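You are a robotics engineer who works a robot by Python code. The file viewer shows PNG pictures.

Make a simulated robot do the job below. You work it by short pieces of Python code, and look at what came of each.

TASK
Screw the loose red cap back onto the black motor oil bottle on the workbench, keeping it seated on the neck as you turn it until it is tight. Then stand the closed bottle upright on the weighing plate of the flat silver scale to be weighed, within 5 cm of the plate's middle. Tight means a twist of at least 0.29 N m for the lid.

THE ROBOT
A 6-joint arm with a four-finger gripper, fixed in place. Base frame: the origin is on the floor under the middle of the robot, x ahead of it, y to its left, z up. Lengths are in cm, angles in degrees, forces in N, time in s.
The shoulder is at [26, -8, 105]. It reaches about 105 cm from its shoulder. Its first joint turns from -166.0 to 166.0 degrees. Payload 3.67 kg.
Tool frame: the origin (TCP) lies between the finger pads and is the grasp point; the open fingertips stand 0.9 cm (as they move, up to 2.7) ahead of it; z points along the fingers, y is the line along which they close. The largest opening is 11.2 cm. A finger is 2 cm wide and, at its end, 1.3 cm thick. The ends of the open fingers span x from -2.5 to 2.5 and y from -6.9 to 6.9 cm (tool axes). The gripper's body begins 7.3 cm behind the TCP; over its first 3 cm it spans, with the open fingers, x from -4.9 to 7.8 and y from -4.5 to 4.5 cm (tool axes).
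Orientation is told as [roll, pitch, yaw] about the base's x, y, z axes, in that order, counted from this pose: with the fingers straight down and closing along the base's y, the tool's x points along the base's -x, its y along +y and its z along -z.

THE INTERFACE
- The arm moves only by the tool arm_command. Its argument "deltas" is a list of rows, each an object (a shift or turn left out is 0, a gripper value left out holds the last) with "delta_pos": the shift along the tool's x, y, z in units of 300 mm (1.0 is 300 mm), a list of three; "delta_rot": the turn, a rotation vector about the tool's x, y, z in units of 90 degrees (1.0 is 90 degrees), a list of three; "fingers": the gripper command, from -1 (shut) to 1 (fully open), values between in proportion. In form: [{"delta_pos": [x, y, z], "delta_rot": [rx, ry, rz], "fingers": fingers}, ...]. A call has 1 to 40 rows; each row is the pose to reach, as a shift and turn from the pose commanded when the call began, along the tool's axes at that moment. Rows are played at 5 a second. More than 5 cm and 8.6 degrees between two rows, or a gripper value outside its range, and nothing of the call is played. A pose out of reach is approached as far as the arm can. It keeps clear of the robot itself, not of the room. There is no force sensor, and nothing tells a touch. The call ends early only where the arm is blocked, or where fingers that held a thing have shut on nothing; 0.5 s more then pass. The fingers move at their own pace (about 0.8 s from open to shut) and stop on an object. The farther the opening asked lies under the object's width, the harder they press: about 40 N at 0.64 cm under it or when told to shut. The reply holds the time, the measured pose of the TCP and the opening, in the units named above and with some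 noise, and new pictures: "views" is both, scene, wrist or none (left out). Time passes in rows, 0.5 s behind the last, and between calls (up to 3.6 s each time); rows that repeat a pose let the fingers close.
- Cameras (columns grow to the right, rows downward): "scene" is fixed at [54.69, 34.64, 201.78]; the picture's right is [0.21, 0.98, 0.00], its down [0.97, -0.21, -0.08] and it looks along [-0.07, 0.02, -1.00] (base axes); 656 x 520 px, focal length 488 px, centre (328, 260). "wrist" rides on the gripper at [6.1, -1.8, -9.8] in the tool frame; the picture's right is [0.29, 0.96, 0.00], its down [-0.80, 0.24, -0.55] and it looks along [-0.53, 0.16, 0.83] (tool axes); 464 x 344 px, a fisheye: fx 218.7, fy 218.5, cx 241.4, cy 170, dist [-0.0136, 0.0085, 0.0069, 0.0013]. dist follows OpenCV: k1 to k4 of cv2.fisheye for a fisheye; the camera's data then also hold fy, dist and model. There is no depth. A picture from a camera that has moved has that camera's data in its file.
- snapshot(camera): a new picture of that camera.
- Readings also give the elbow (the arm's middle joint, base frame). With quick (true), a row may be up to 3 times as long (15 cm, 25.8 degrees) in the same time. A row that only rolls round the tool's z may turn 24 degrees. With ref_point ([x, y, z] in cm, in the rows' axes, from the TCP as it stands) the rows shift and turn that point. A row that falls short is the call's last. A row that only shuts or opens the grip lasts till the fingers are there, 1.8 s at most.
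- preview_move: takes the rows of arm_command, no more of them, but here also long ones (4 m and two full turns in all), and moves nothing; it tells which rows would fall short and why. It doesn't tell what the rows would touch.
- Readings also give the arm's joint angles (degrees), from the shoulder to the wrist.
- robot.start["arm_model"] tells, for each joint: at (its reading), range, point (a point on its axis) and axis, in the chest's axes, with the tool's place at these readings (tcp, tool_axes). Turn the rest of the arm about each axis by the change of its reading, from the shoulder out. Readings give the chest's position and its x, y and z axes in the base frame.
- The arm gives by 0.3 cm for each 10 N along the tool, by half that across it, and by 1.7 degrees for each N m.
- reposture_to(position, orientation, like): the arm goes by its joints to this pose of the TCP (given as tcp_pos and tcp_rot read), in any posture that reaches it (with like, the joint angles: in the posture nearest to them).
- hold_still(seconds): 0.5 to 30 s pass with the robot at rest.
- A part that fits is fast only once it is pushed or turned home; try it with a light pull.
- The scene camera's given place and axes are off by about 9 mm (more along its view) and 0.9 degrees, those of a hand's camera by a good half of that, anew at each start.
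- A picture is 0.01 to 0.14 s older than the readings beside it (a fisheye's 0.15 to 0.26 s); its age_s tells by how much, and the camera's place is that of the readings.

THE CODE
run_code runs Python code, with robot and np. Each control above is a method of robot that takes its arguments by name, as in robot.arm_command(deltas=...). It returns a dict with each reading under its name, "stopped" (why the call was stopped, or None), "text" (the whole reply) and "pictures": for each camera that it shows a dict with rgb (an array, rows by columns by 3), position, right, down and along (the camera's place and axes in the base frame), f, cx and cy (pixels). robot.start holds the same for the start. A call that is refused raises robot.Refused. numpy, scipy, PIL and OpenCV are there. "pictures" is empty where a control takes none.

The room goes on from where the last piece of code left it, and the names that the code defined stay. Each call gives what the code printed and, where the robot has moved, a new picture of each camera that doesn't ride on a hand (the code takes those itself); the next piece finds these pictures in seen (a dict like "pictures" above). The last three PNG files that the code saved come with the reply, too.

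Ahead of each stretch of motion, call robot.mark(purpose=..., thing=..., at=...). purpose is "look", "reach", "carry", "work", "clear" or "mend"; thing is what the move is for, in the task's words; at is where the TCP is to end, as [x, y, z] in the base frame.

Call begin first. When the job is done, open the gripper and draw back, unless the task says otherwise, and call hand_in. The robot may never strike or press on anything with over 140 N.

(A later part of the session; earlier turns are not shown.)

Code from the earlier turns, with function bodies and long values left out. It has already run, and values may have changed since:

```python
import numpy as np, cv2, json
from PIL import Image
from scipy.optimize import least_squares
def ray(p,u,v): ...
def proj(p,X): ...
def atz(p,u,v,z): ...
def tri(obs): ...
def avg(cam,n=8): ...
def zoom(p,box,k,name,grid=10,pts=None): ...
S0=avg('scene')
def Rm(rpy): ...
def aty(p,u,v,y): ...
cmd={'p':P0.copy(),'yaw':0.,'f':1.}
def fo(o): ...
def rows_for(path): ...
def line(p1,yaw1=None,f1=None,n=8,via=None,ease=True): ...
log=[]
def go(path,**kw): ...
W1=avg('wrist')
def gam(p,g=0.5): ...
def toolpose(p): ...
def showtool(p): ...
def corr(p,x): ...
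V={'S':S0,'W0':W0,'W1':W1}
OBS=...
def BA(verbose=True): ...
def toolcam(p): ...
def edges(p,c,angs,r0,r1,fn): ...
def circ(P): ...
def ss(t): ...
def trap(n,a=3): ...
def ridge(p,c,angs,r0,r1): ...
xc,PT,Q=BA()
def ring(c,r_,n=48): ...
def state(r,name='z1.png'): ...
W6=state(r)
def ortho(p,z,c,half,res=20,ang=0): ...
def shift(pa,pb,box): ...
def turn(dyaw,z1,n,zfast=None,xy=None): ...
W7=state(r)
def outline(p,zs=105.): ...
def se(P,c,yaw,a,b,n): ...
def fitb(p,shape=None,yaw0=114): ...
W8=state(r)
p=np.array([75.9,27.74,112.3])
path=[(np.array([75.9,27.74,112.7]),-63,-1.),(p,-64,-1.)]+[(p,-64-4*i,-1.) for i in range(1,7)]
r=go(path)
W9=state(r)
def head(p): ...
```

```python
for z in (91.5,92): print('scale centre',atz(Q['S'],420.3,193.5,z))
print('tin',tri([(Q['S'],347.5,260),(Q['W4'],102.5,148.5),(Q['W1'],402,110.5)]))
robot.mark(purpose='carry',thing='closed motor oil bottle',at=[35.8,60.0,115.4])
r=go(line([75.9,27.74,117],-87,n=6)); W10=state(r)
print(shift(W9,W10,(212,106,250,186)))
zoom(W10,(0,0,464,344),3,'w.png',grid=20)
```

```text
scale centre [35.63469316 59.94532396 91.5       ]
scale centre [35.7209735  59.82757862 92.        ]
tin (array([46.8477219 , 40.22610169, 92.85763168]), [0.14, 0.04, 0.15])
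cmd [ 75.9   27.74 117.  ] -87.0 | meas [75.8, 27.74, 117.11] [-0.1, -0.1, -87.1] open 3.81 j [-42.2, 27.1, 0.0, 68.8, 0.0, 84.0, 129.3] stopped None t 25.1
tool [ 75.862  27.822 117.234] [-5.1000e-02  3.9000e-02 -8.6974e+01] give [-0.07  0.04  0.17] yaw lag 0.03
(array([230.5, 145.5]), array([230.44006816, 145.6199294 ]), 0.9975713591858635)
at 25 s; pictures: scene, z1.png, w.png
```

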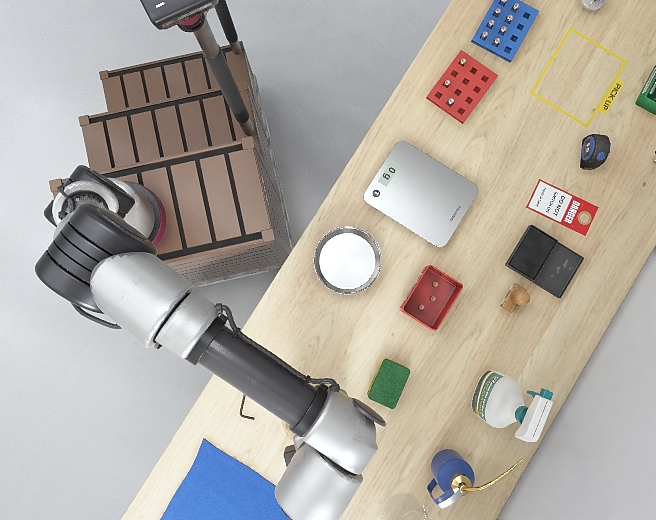

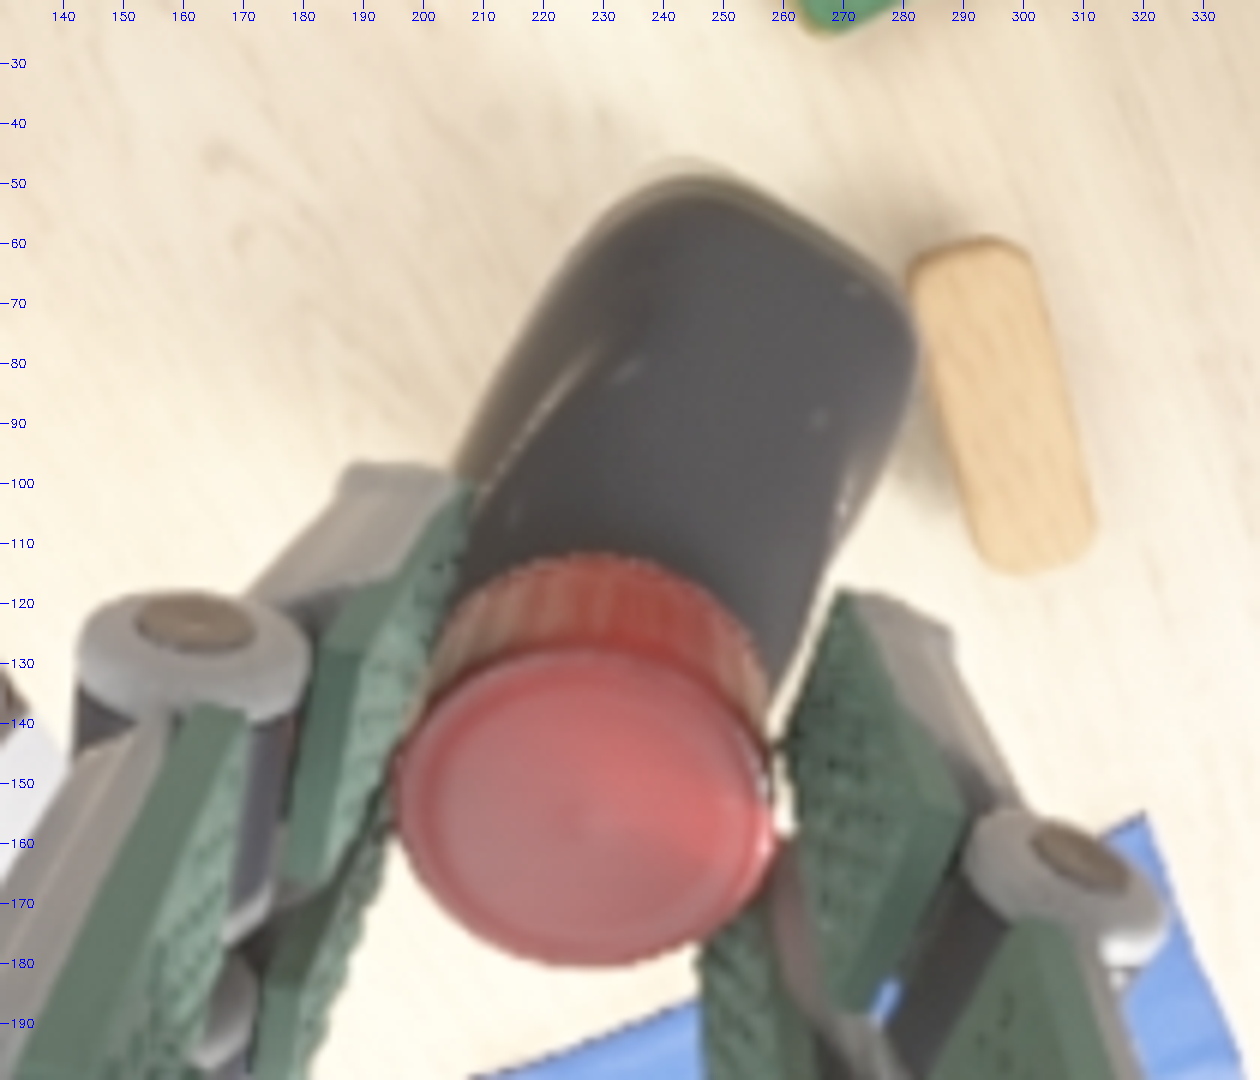

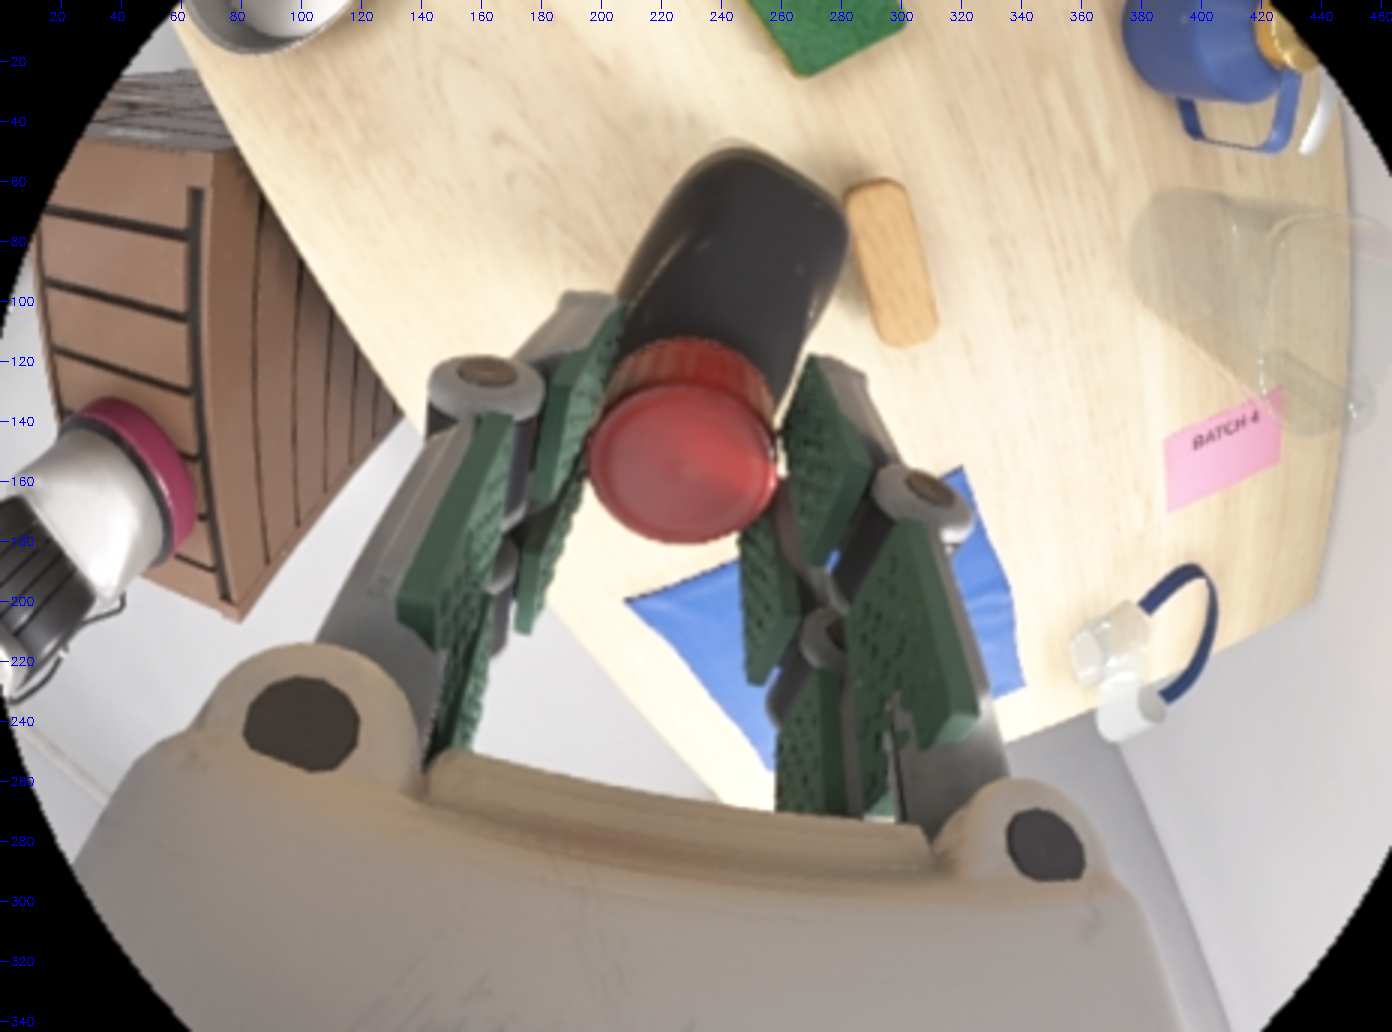

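```python
p0=cmd['p'].copy(); p1=np.array([35.9,60.1,118.]); n=20; y0=cmd['yaw']
path=[]
for i in range(n):
    u=(i+1)/n; t=ss((u-.03)/.92)
    z=p0[2]+(123-p0[2])*ss(u/.27)+(p1[2]-123)*ss((u-.72)/.28)
    path.append((np.r_[p0[:2]+(p1[:2]-p0[:2])*t,z],y0+(-35-y0)*t,-1.))
pv=robot.preview_move(deltas=rows_for(path)); print(pv['text'])
if 'every row is in reach' in pv['text']:
    robot.mark(purpose='carry',thing='closed motor oil bottle',at=[35.9,60.1,115.4])
    r=go(path); W11=state(r)
    print(shift(W10,W11,(212,106,250,186)))
    zoom(W11,(0,0,464,344),3,'w.png',grid=20)
```

```text
every row is in reach
cmd [ 35.9  60.1 118. ] -35.0 | meas [35.71, 60.05, 118.1] [-0.2, 0.0, -35.4] open 3.81 j [-87.7, 41.7, 0.0, 42.1, 0.0, 96.2, 123.0] stopped None t 30.3
tool [ 35.699  59.904 118.197] [-9.9000e-02 -1.0000e-03 -3.5215e+01] give [-0.2  -0.12  0.15] yaw lag -0.22
(array([230.5, 145.5]), array([230.46020533, 145.08440354]), 0.9171944297154742)
at 30 s; pictures: scene, z1.png, w.png
```

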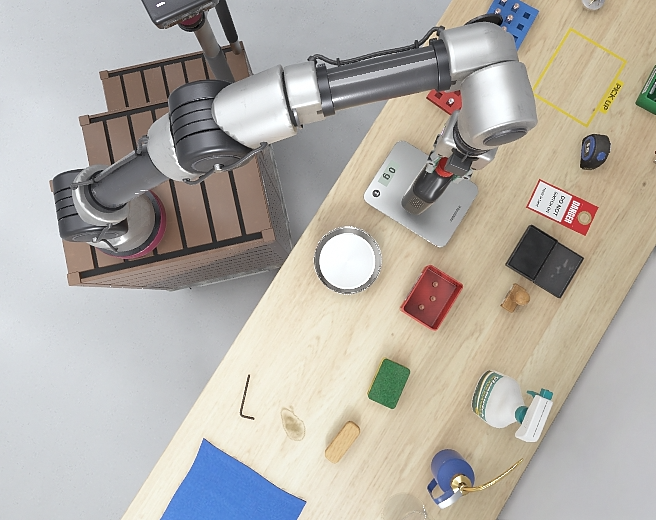

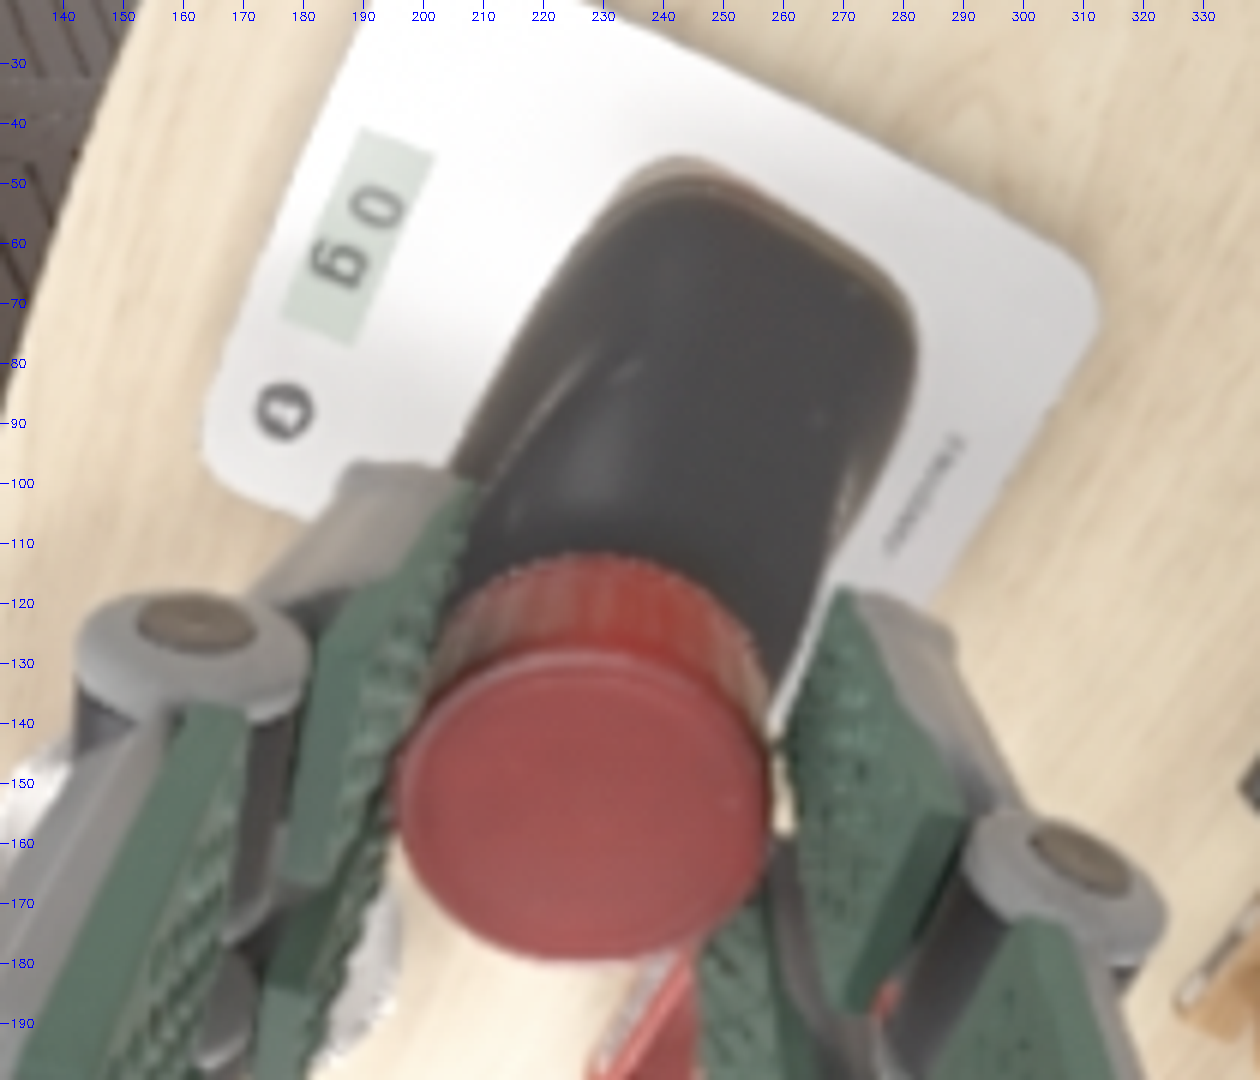

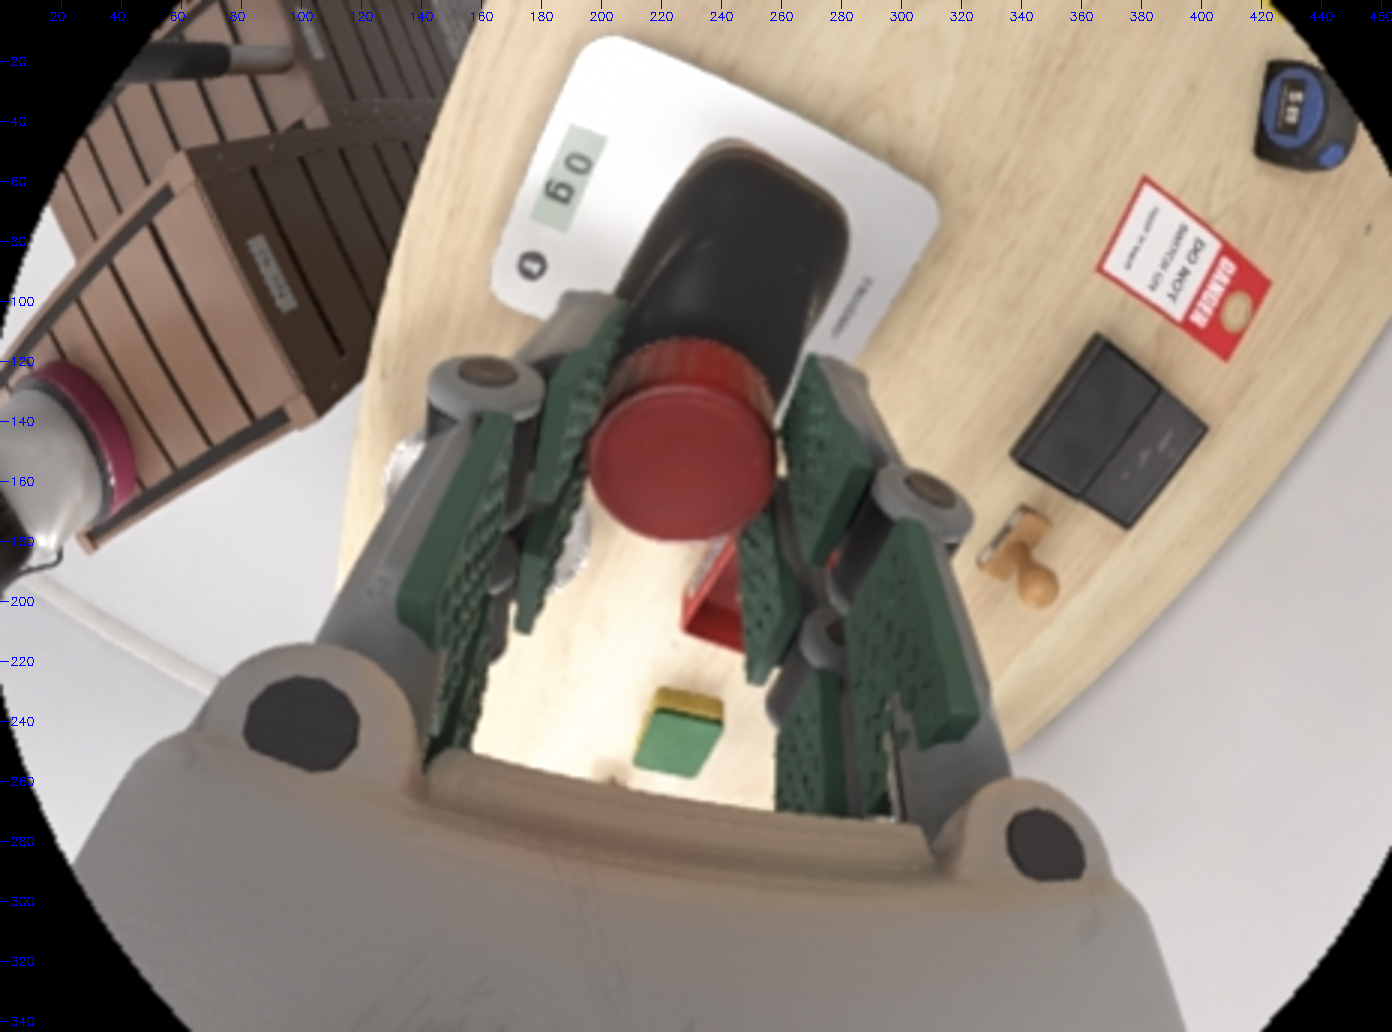

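```python
V['W11']=W11; OBS['button']['W11']=(176.8,88)
OBS['d1']={'S':(377.3,181.3),'W11':(175.7,72),'W4':(57.5,164.7)}
OBS['d2']={'S':(385.8,186.5),'W11':(188,77.3),'W4':(54,156.7)}
OBS['tag']={'S':(526.5,206.3),'W11':(364.7,89.7),'W1':(427.7,228)}
V['W7']=W7; OBS['key1']['W7']=(339.4,68); OBS['key3']['W7']=(307.4,15.5)
xc,PT,Q=BA()
```

```text
rms 5.373680738611342 max 73.80833443564235
wrist [ 0.24  0.77 -0.06 -0.1  -0.15 -0.21] [0.04 0.03 0.12 0.1  0.15 0.1 ]
scene [-0.09 -0.36 -0.74 -0.02  0.3  -0.26]
tips ['W0', 'W1', 'W2', 'W3'] [0.9  2.15 2.53 2.73 0.04 0.08 0.06 0.01]
[[ 0.02  0.04 -0.01  0.06 -0.07  0.09]
 [ 0.02  0.02  0.    0.04  0.01 -0.21]
 [-0.08 -0.04 -0.05 -0.06  0.07  0.01]
 [ 0.02  0.   -0.    0.02 -0.01 -0.01]
 [-0.14  0.02  0.04 -0.01  0.22 -0.19]
 [-0.01 -0.    0.01  0.    0.02  0.  ]
 [ 0.47 -0.05  0.   -0.08 -0.2   0.09]]
cap [66.99 20.44 91.9 ] [0.09 0.07 0.27]
key1 [66.94 13.19 90.22] [0.07 0.05 0.17]
key2 [75.17  9.61 90.15] [0.11 0.07 0.17]
key3 [76.58 12.3  90.23] [0.11 0.06 0.17]
cloth1 [78.23  0.49 90.16] [0.12 0.1  0.19]
cloth2 [96.39 19.76 90.31] [0.17 0.09 0.23]
cloth3 [ 97.6  -17.17  90.38] [0.26 0.22 0.27]
button [33.4  49.94 91.94] [0.11 0.11 0.19]
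lab1 [74.66 22.51 93.02] [0.18 0.1  0.21]
lab2 [ 74.87  22.68 100.82] [0.15 0.09 0.19]
neck [ 75.61  27.7  110.96] [0.1  0.07 0.14]
d1 [30.81 50.89 91.99] [0.12 0.12 0.24]
d2 [32.48 52.52 92.02] [0.11 0.11 0.23]
tag [44.1  83.58 89.25] [0.36 0.49 1.01]
at 30 s; pictures: none, as the robot has not moved
```

```python
robot.mark(purpose='carry',thing='closed motor oil bottle',at=[35.9,60.1,115.5])
r=go(line([35.9,60.1,115.3],n=5)); W12=state(r)
```

```text
cmd [ 35.9  60.1 115.3] -35.0 | meas [35.88, 60.04, 115.55] [-0.2, 0.1, -35.4] open 3.81 j [-87.6, 40.5, 0.0, 48.3, 0.0, 91.1, 122.9] stopped None t 31.6
tool [ 35.836  59.879 115.448] [ -0.089   0.086 -35.265] give [-0.04 -0.14  0.2 ] yaw lag -0.26
at 32 s; pictures: scene, z1.png
```

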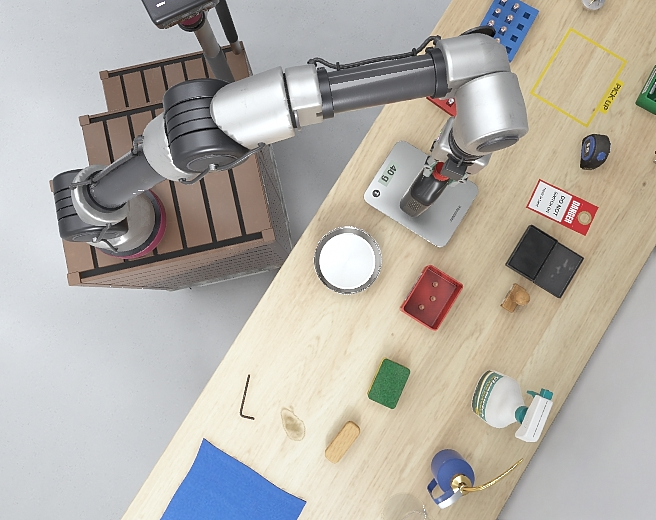

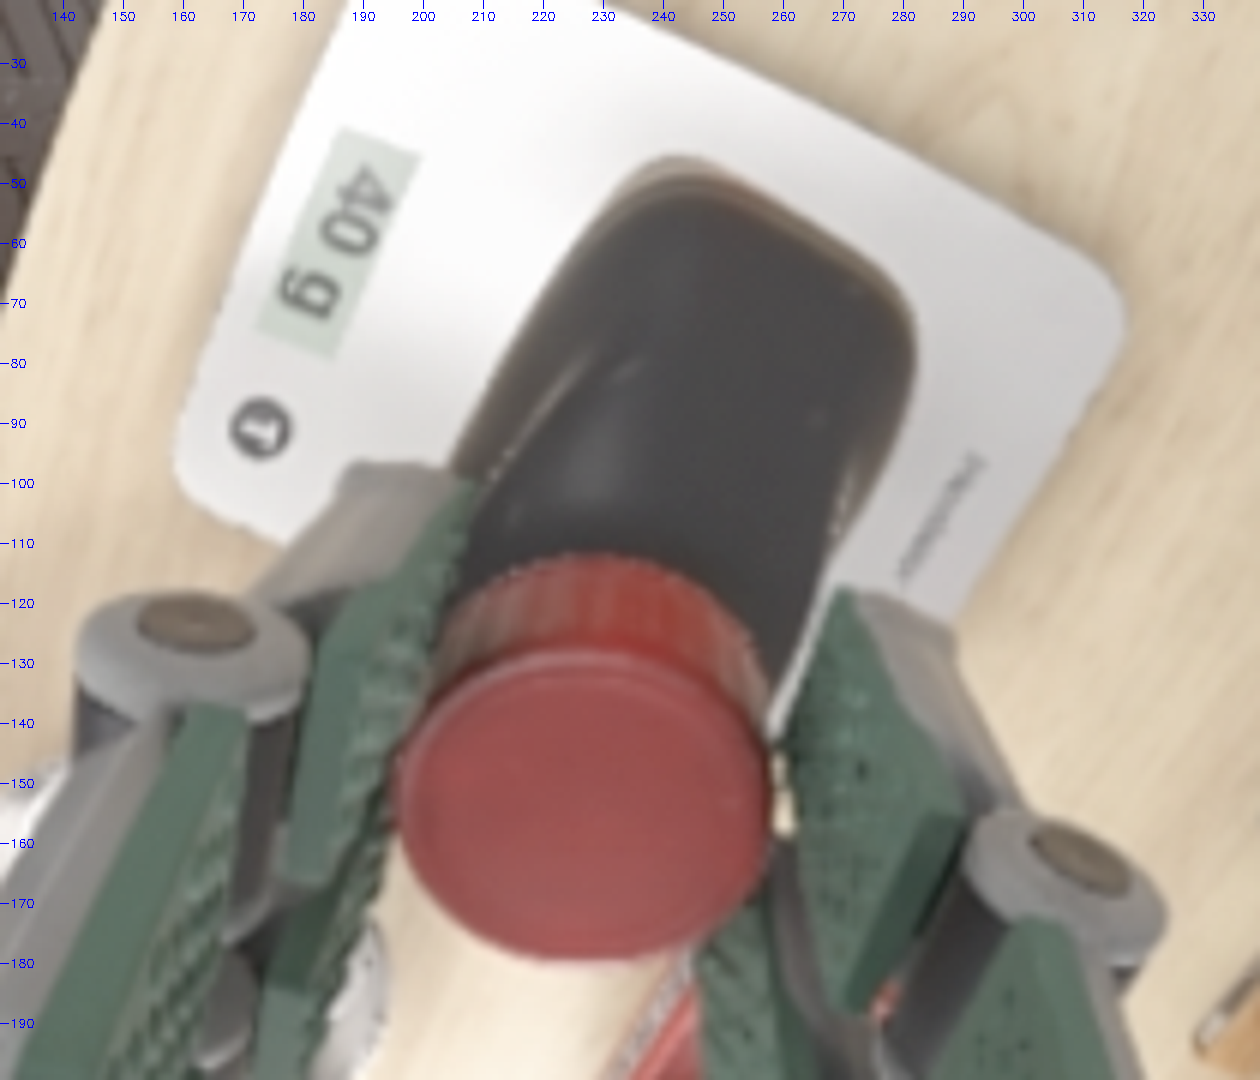

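```python
robot.mark(purpose='clear',thing='closed motor oil bottle',at=[35.2,54,128])
p0=cmd['p'].copy()
up=line([35.2,54,128],n=7,via=[35.9,60.1,125])
path=[(p0,cmd['yaw'],1.)]+[(p,y,1.) for p,y,f in up]
pv=robot.preview_move(deltas=rows_for(path)); print(pv['text'])
r=go(path)
W13=avg('wrist',4); S13=avg('scene',4)
zoom(W13,(0,0,464,344),3,'w.png',grid=20)
zoom(S13,(340,115,500,265),7,'z1.png',pts=np.vstack([proj(Q['S'],ring([35.8,60,114.25],1.95)),proj(Q['S'],ring(atz(Q['S'],420.3,193.5,92),5))]))
print(atz(Q['S'],420.3,193.5,92))
d=np.abs(S13['rgb'].astype(int)-S0['rgb'].astype(int)).max(2); Image.fromarray(np.clip(d*3,0,255).astype(np.uint8)).save('z2.png')
```

```text
every row is in reach
cmd [ 35.2  54.  128. ] -35.0 | meas [35.2, 53.92, 128.2] [0.0, 0.1, -34.8] open 11.2 j [-88.1, 33.7, 0.0, 40.7, 0.1, 105.4, 123.0] stopped None t 34.5
[35.78877286 59.77853883 92.        ]
at 35 s; pictures: scene, w.png, z1.png, z2.png
```

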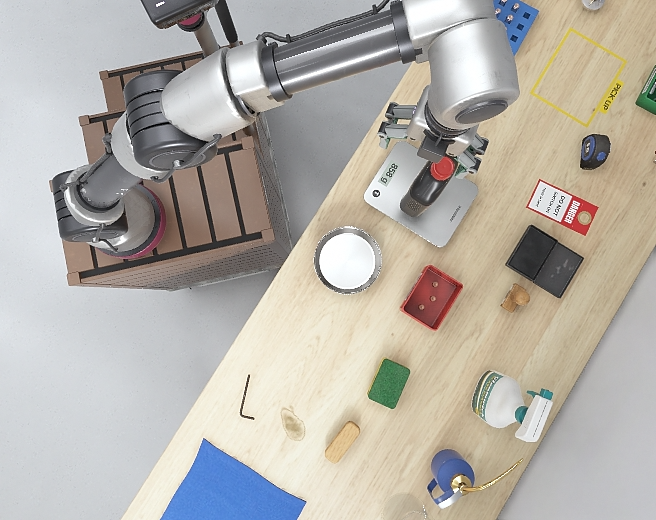

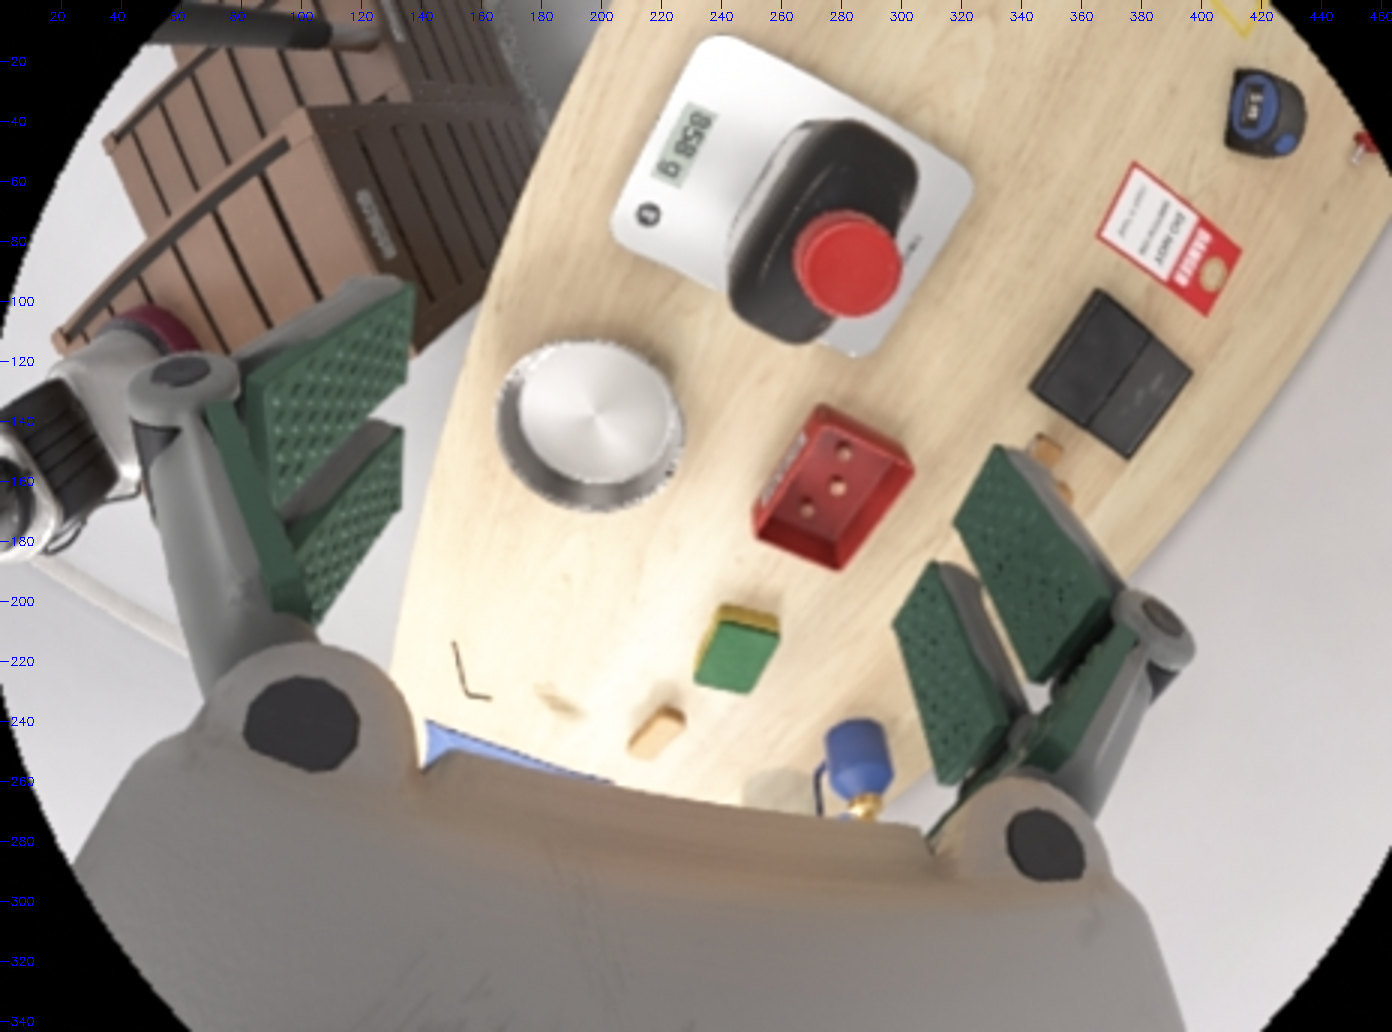

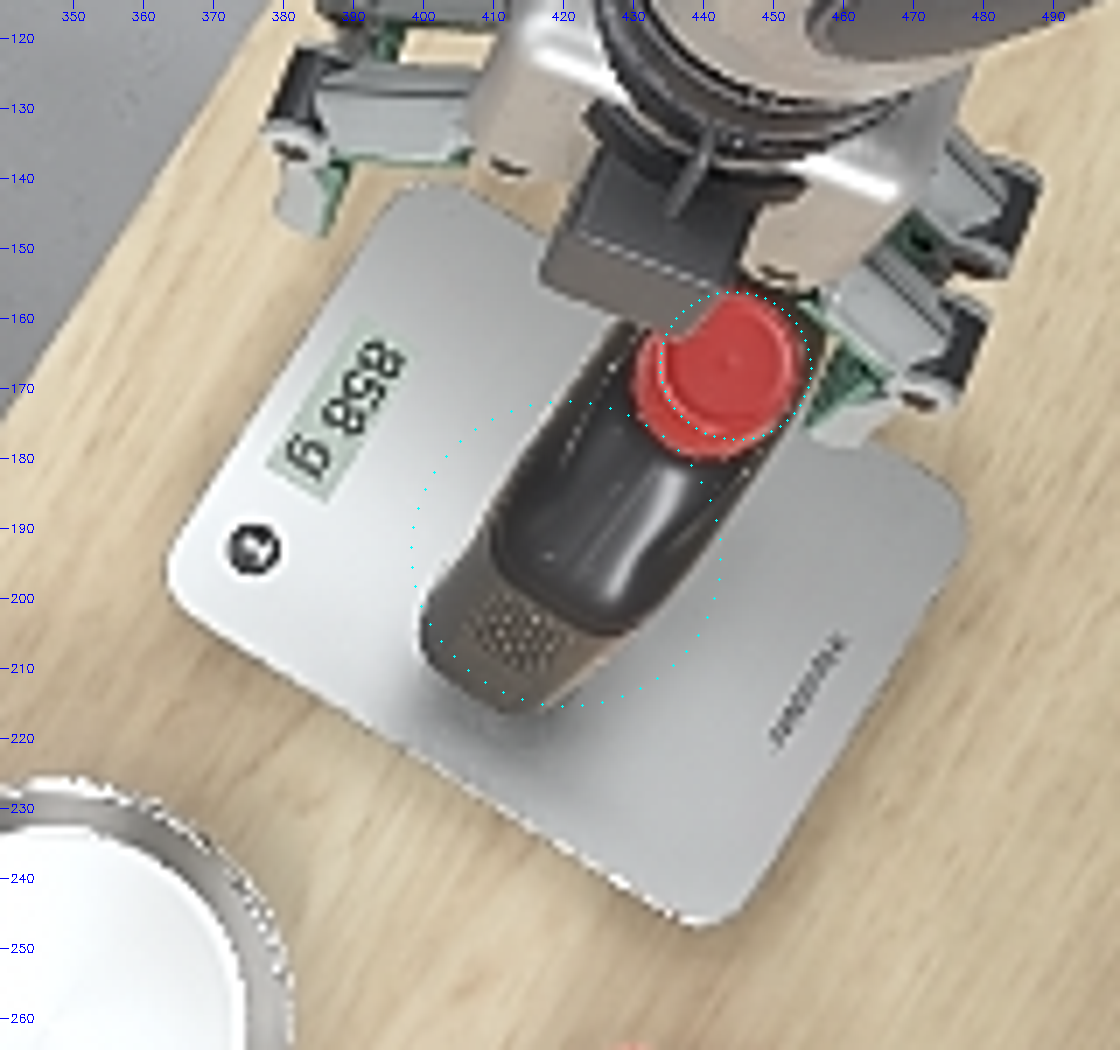

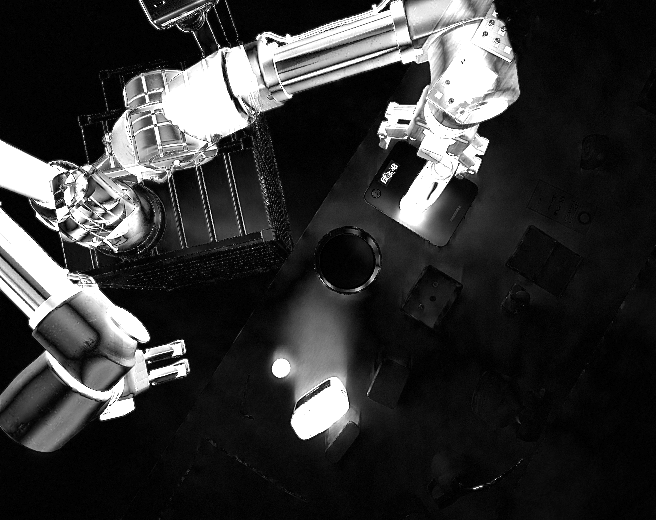

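Request:
hand_in()

```text
Handed in.
```

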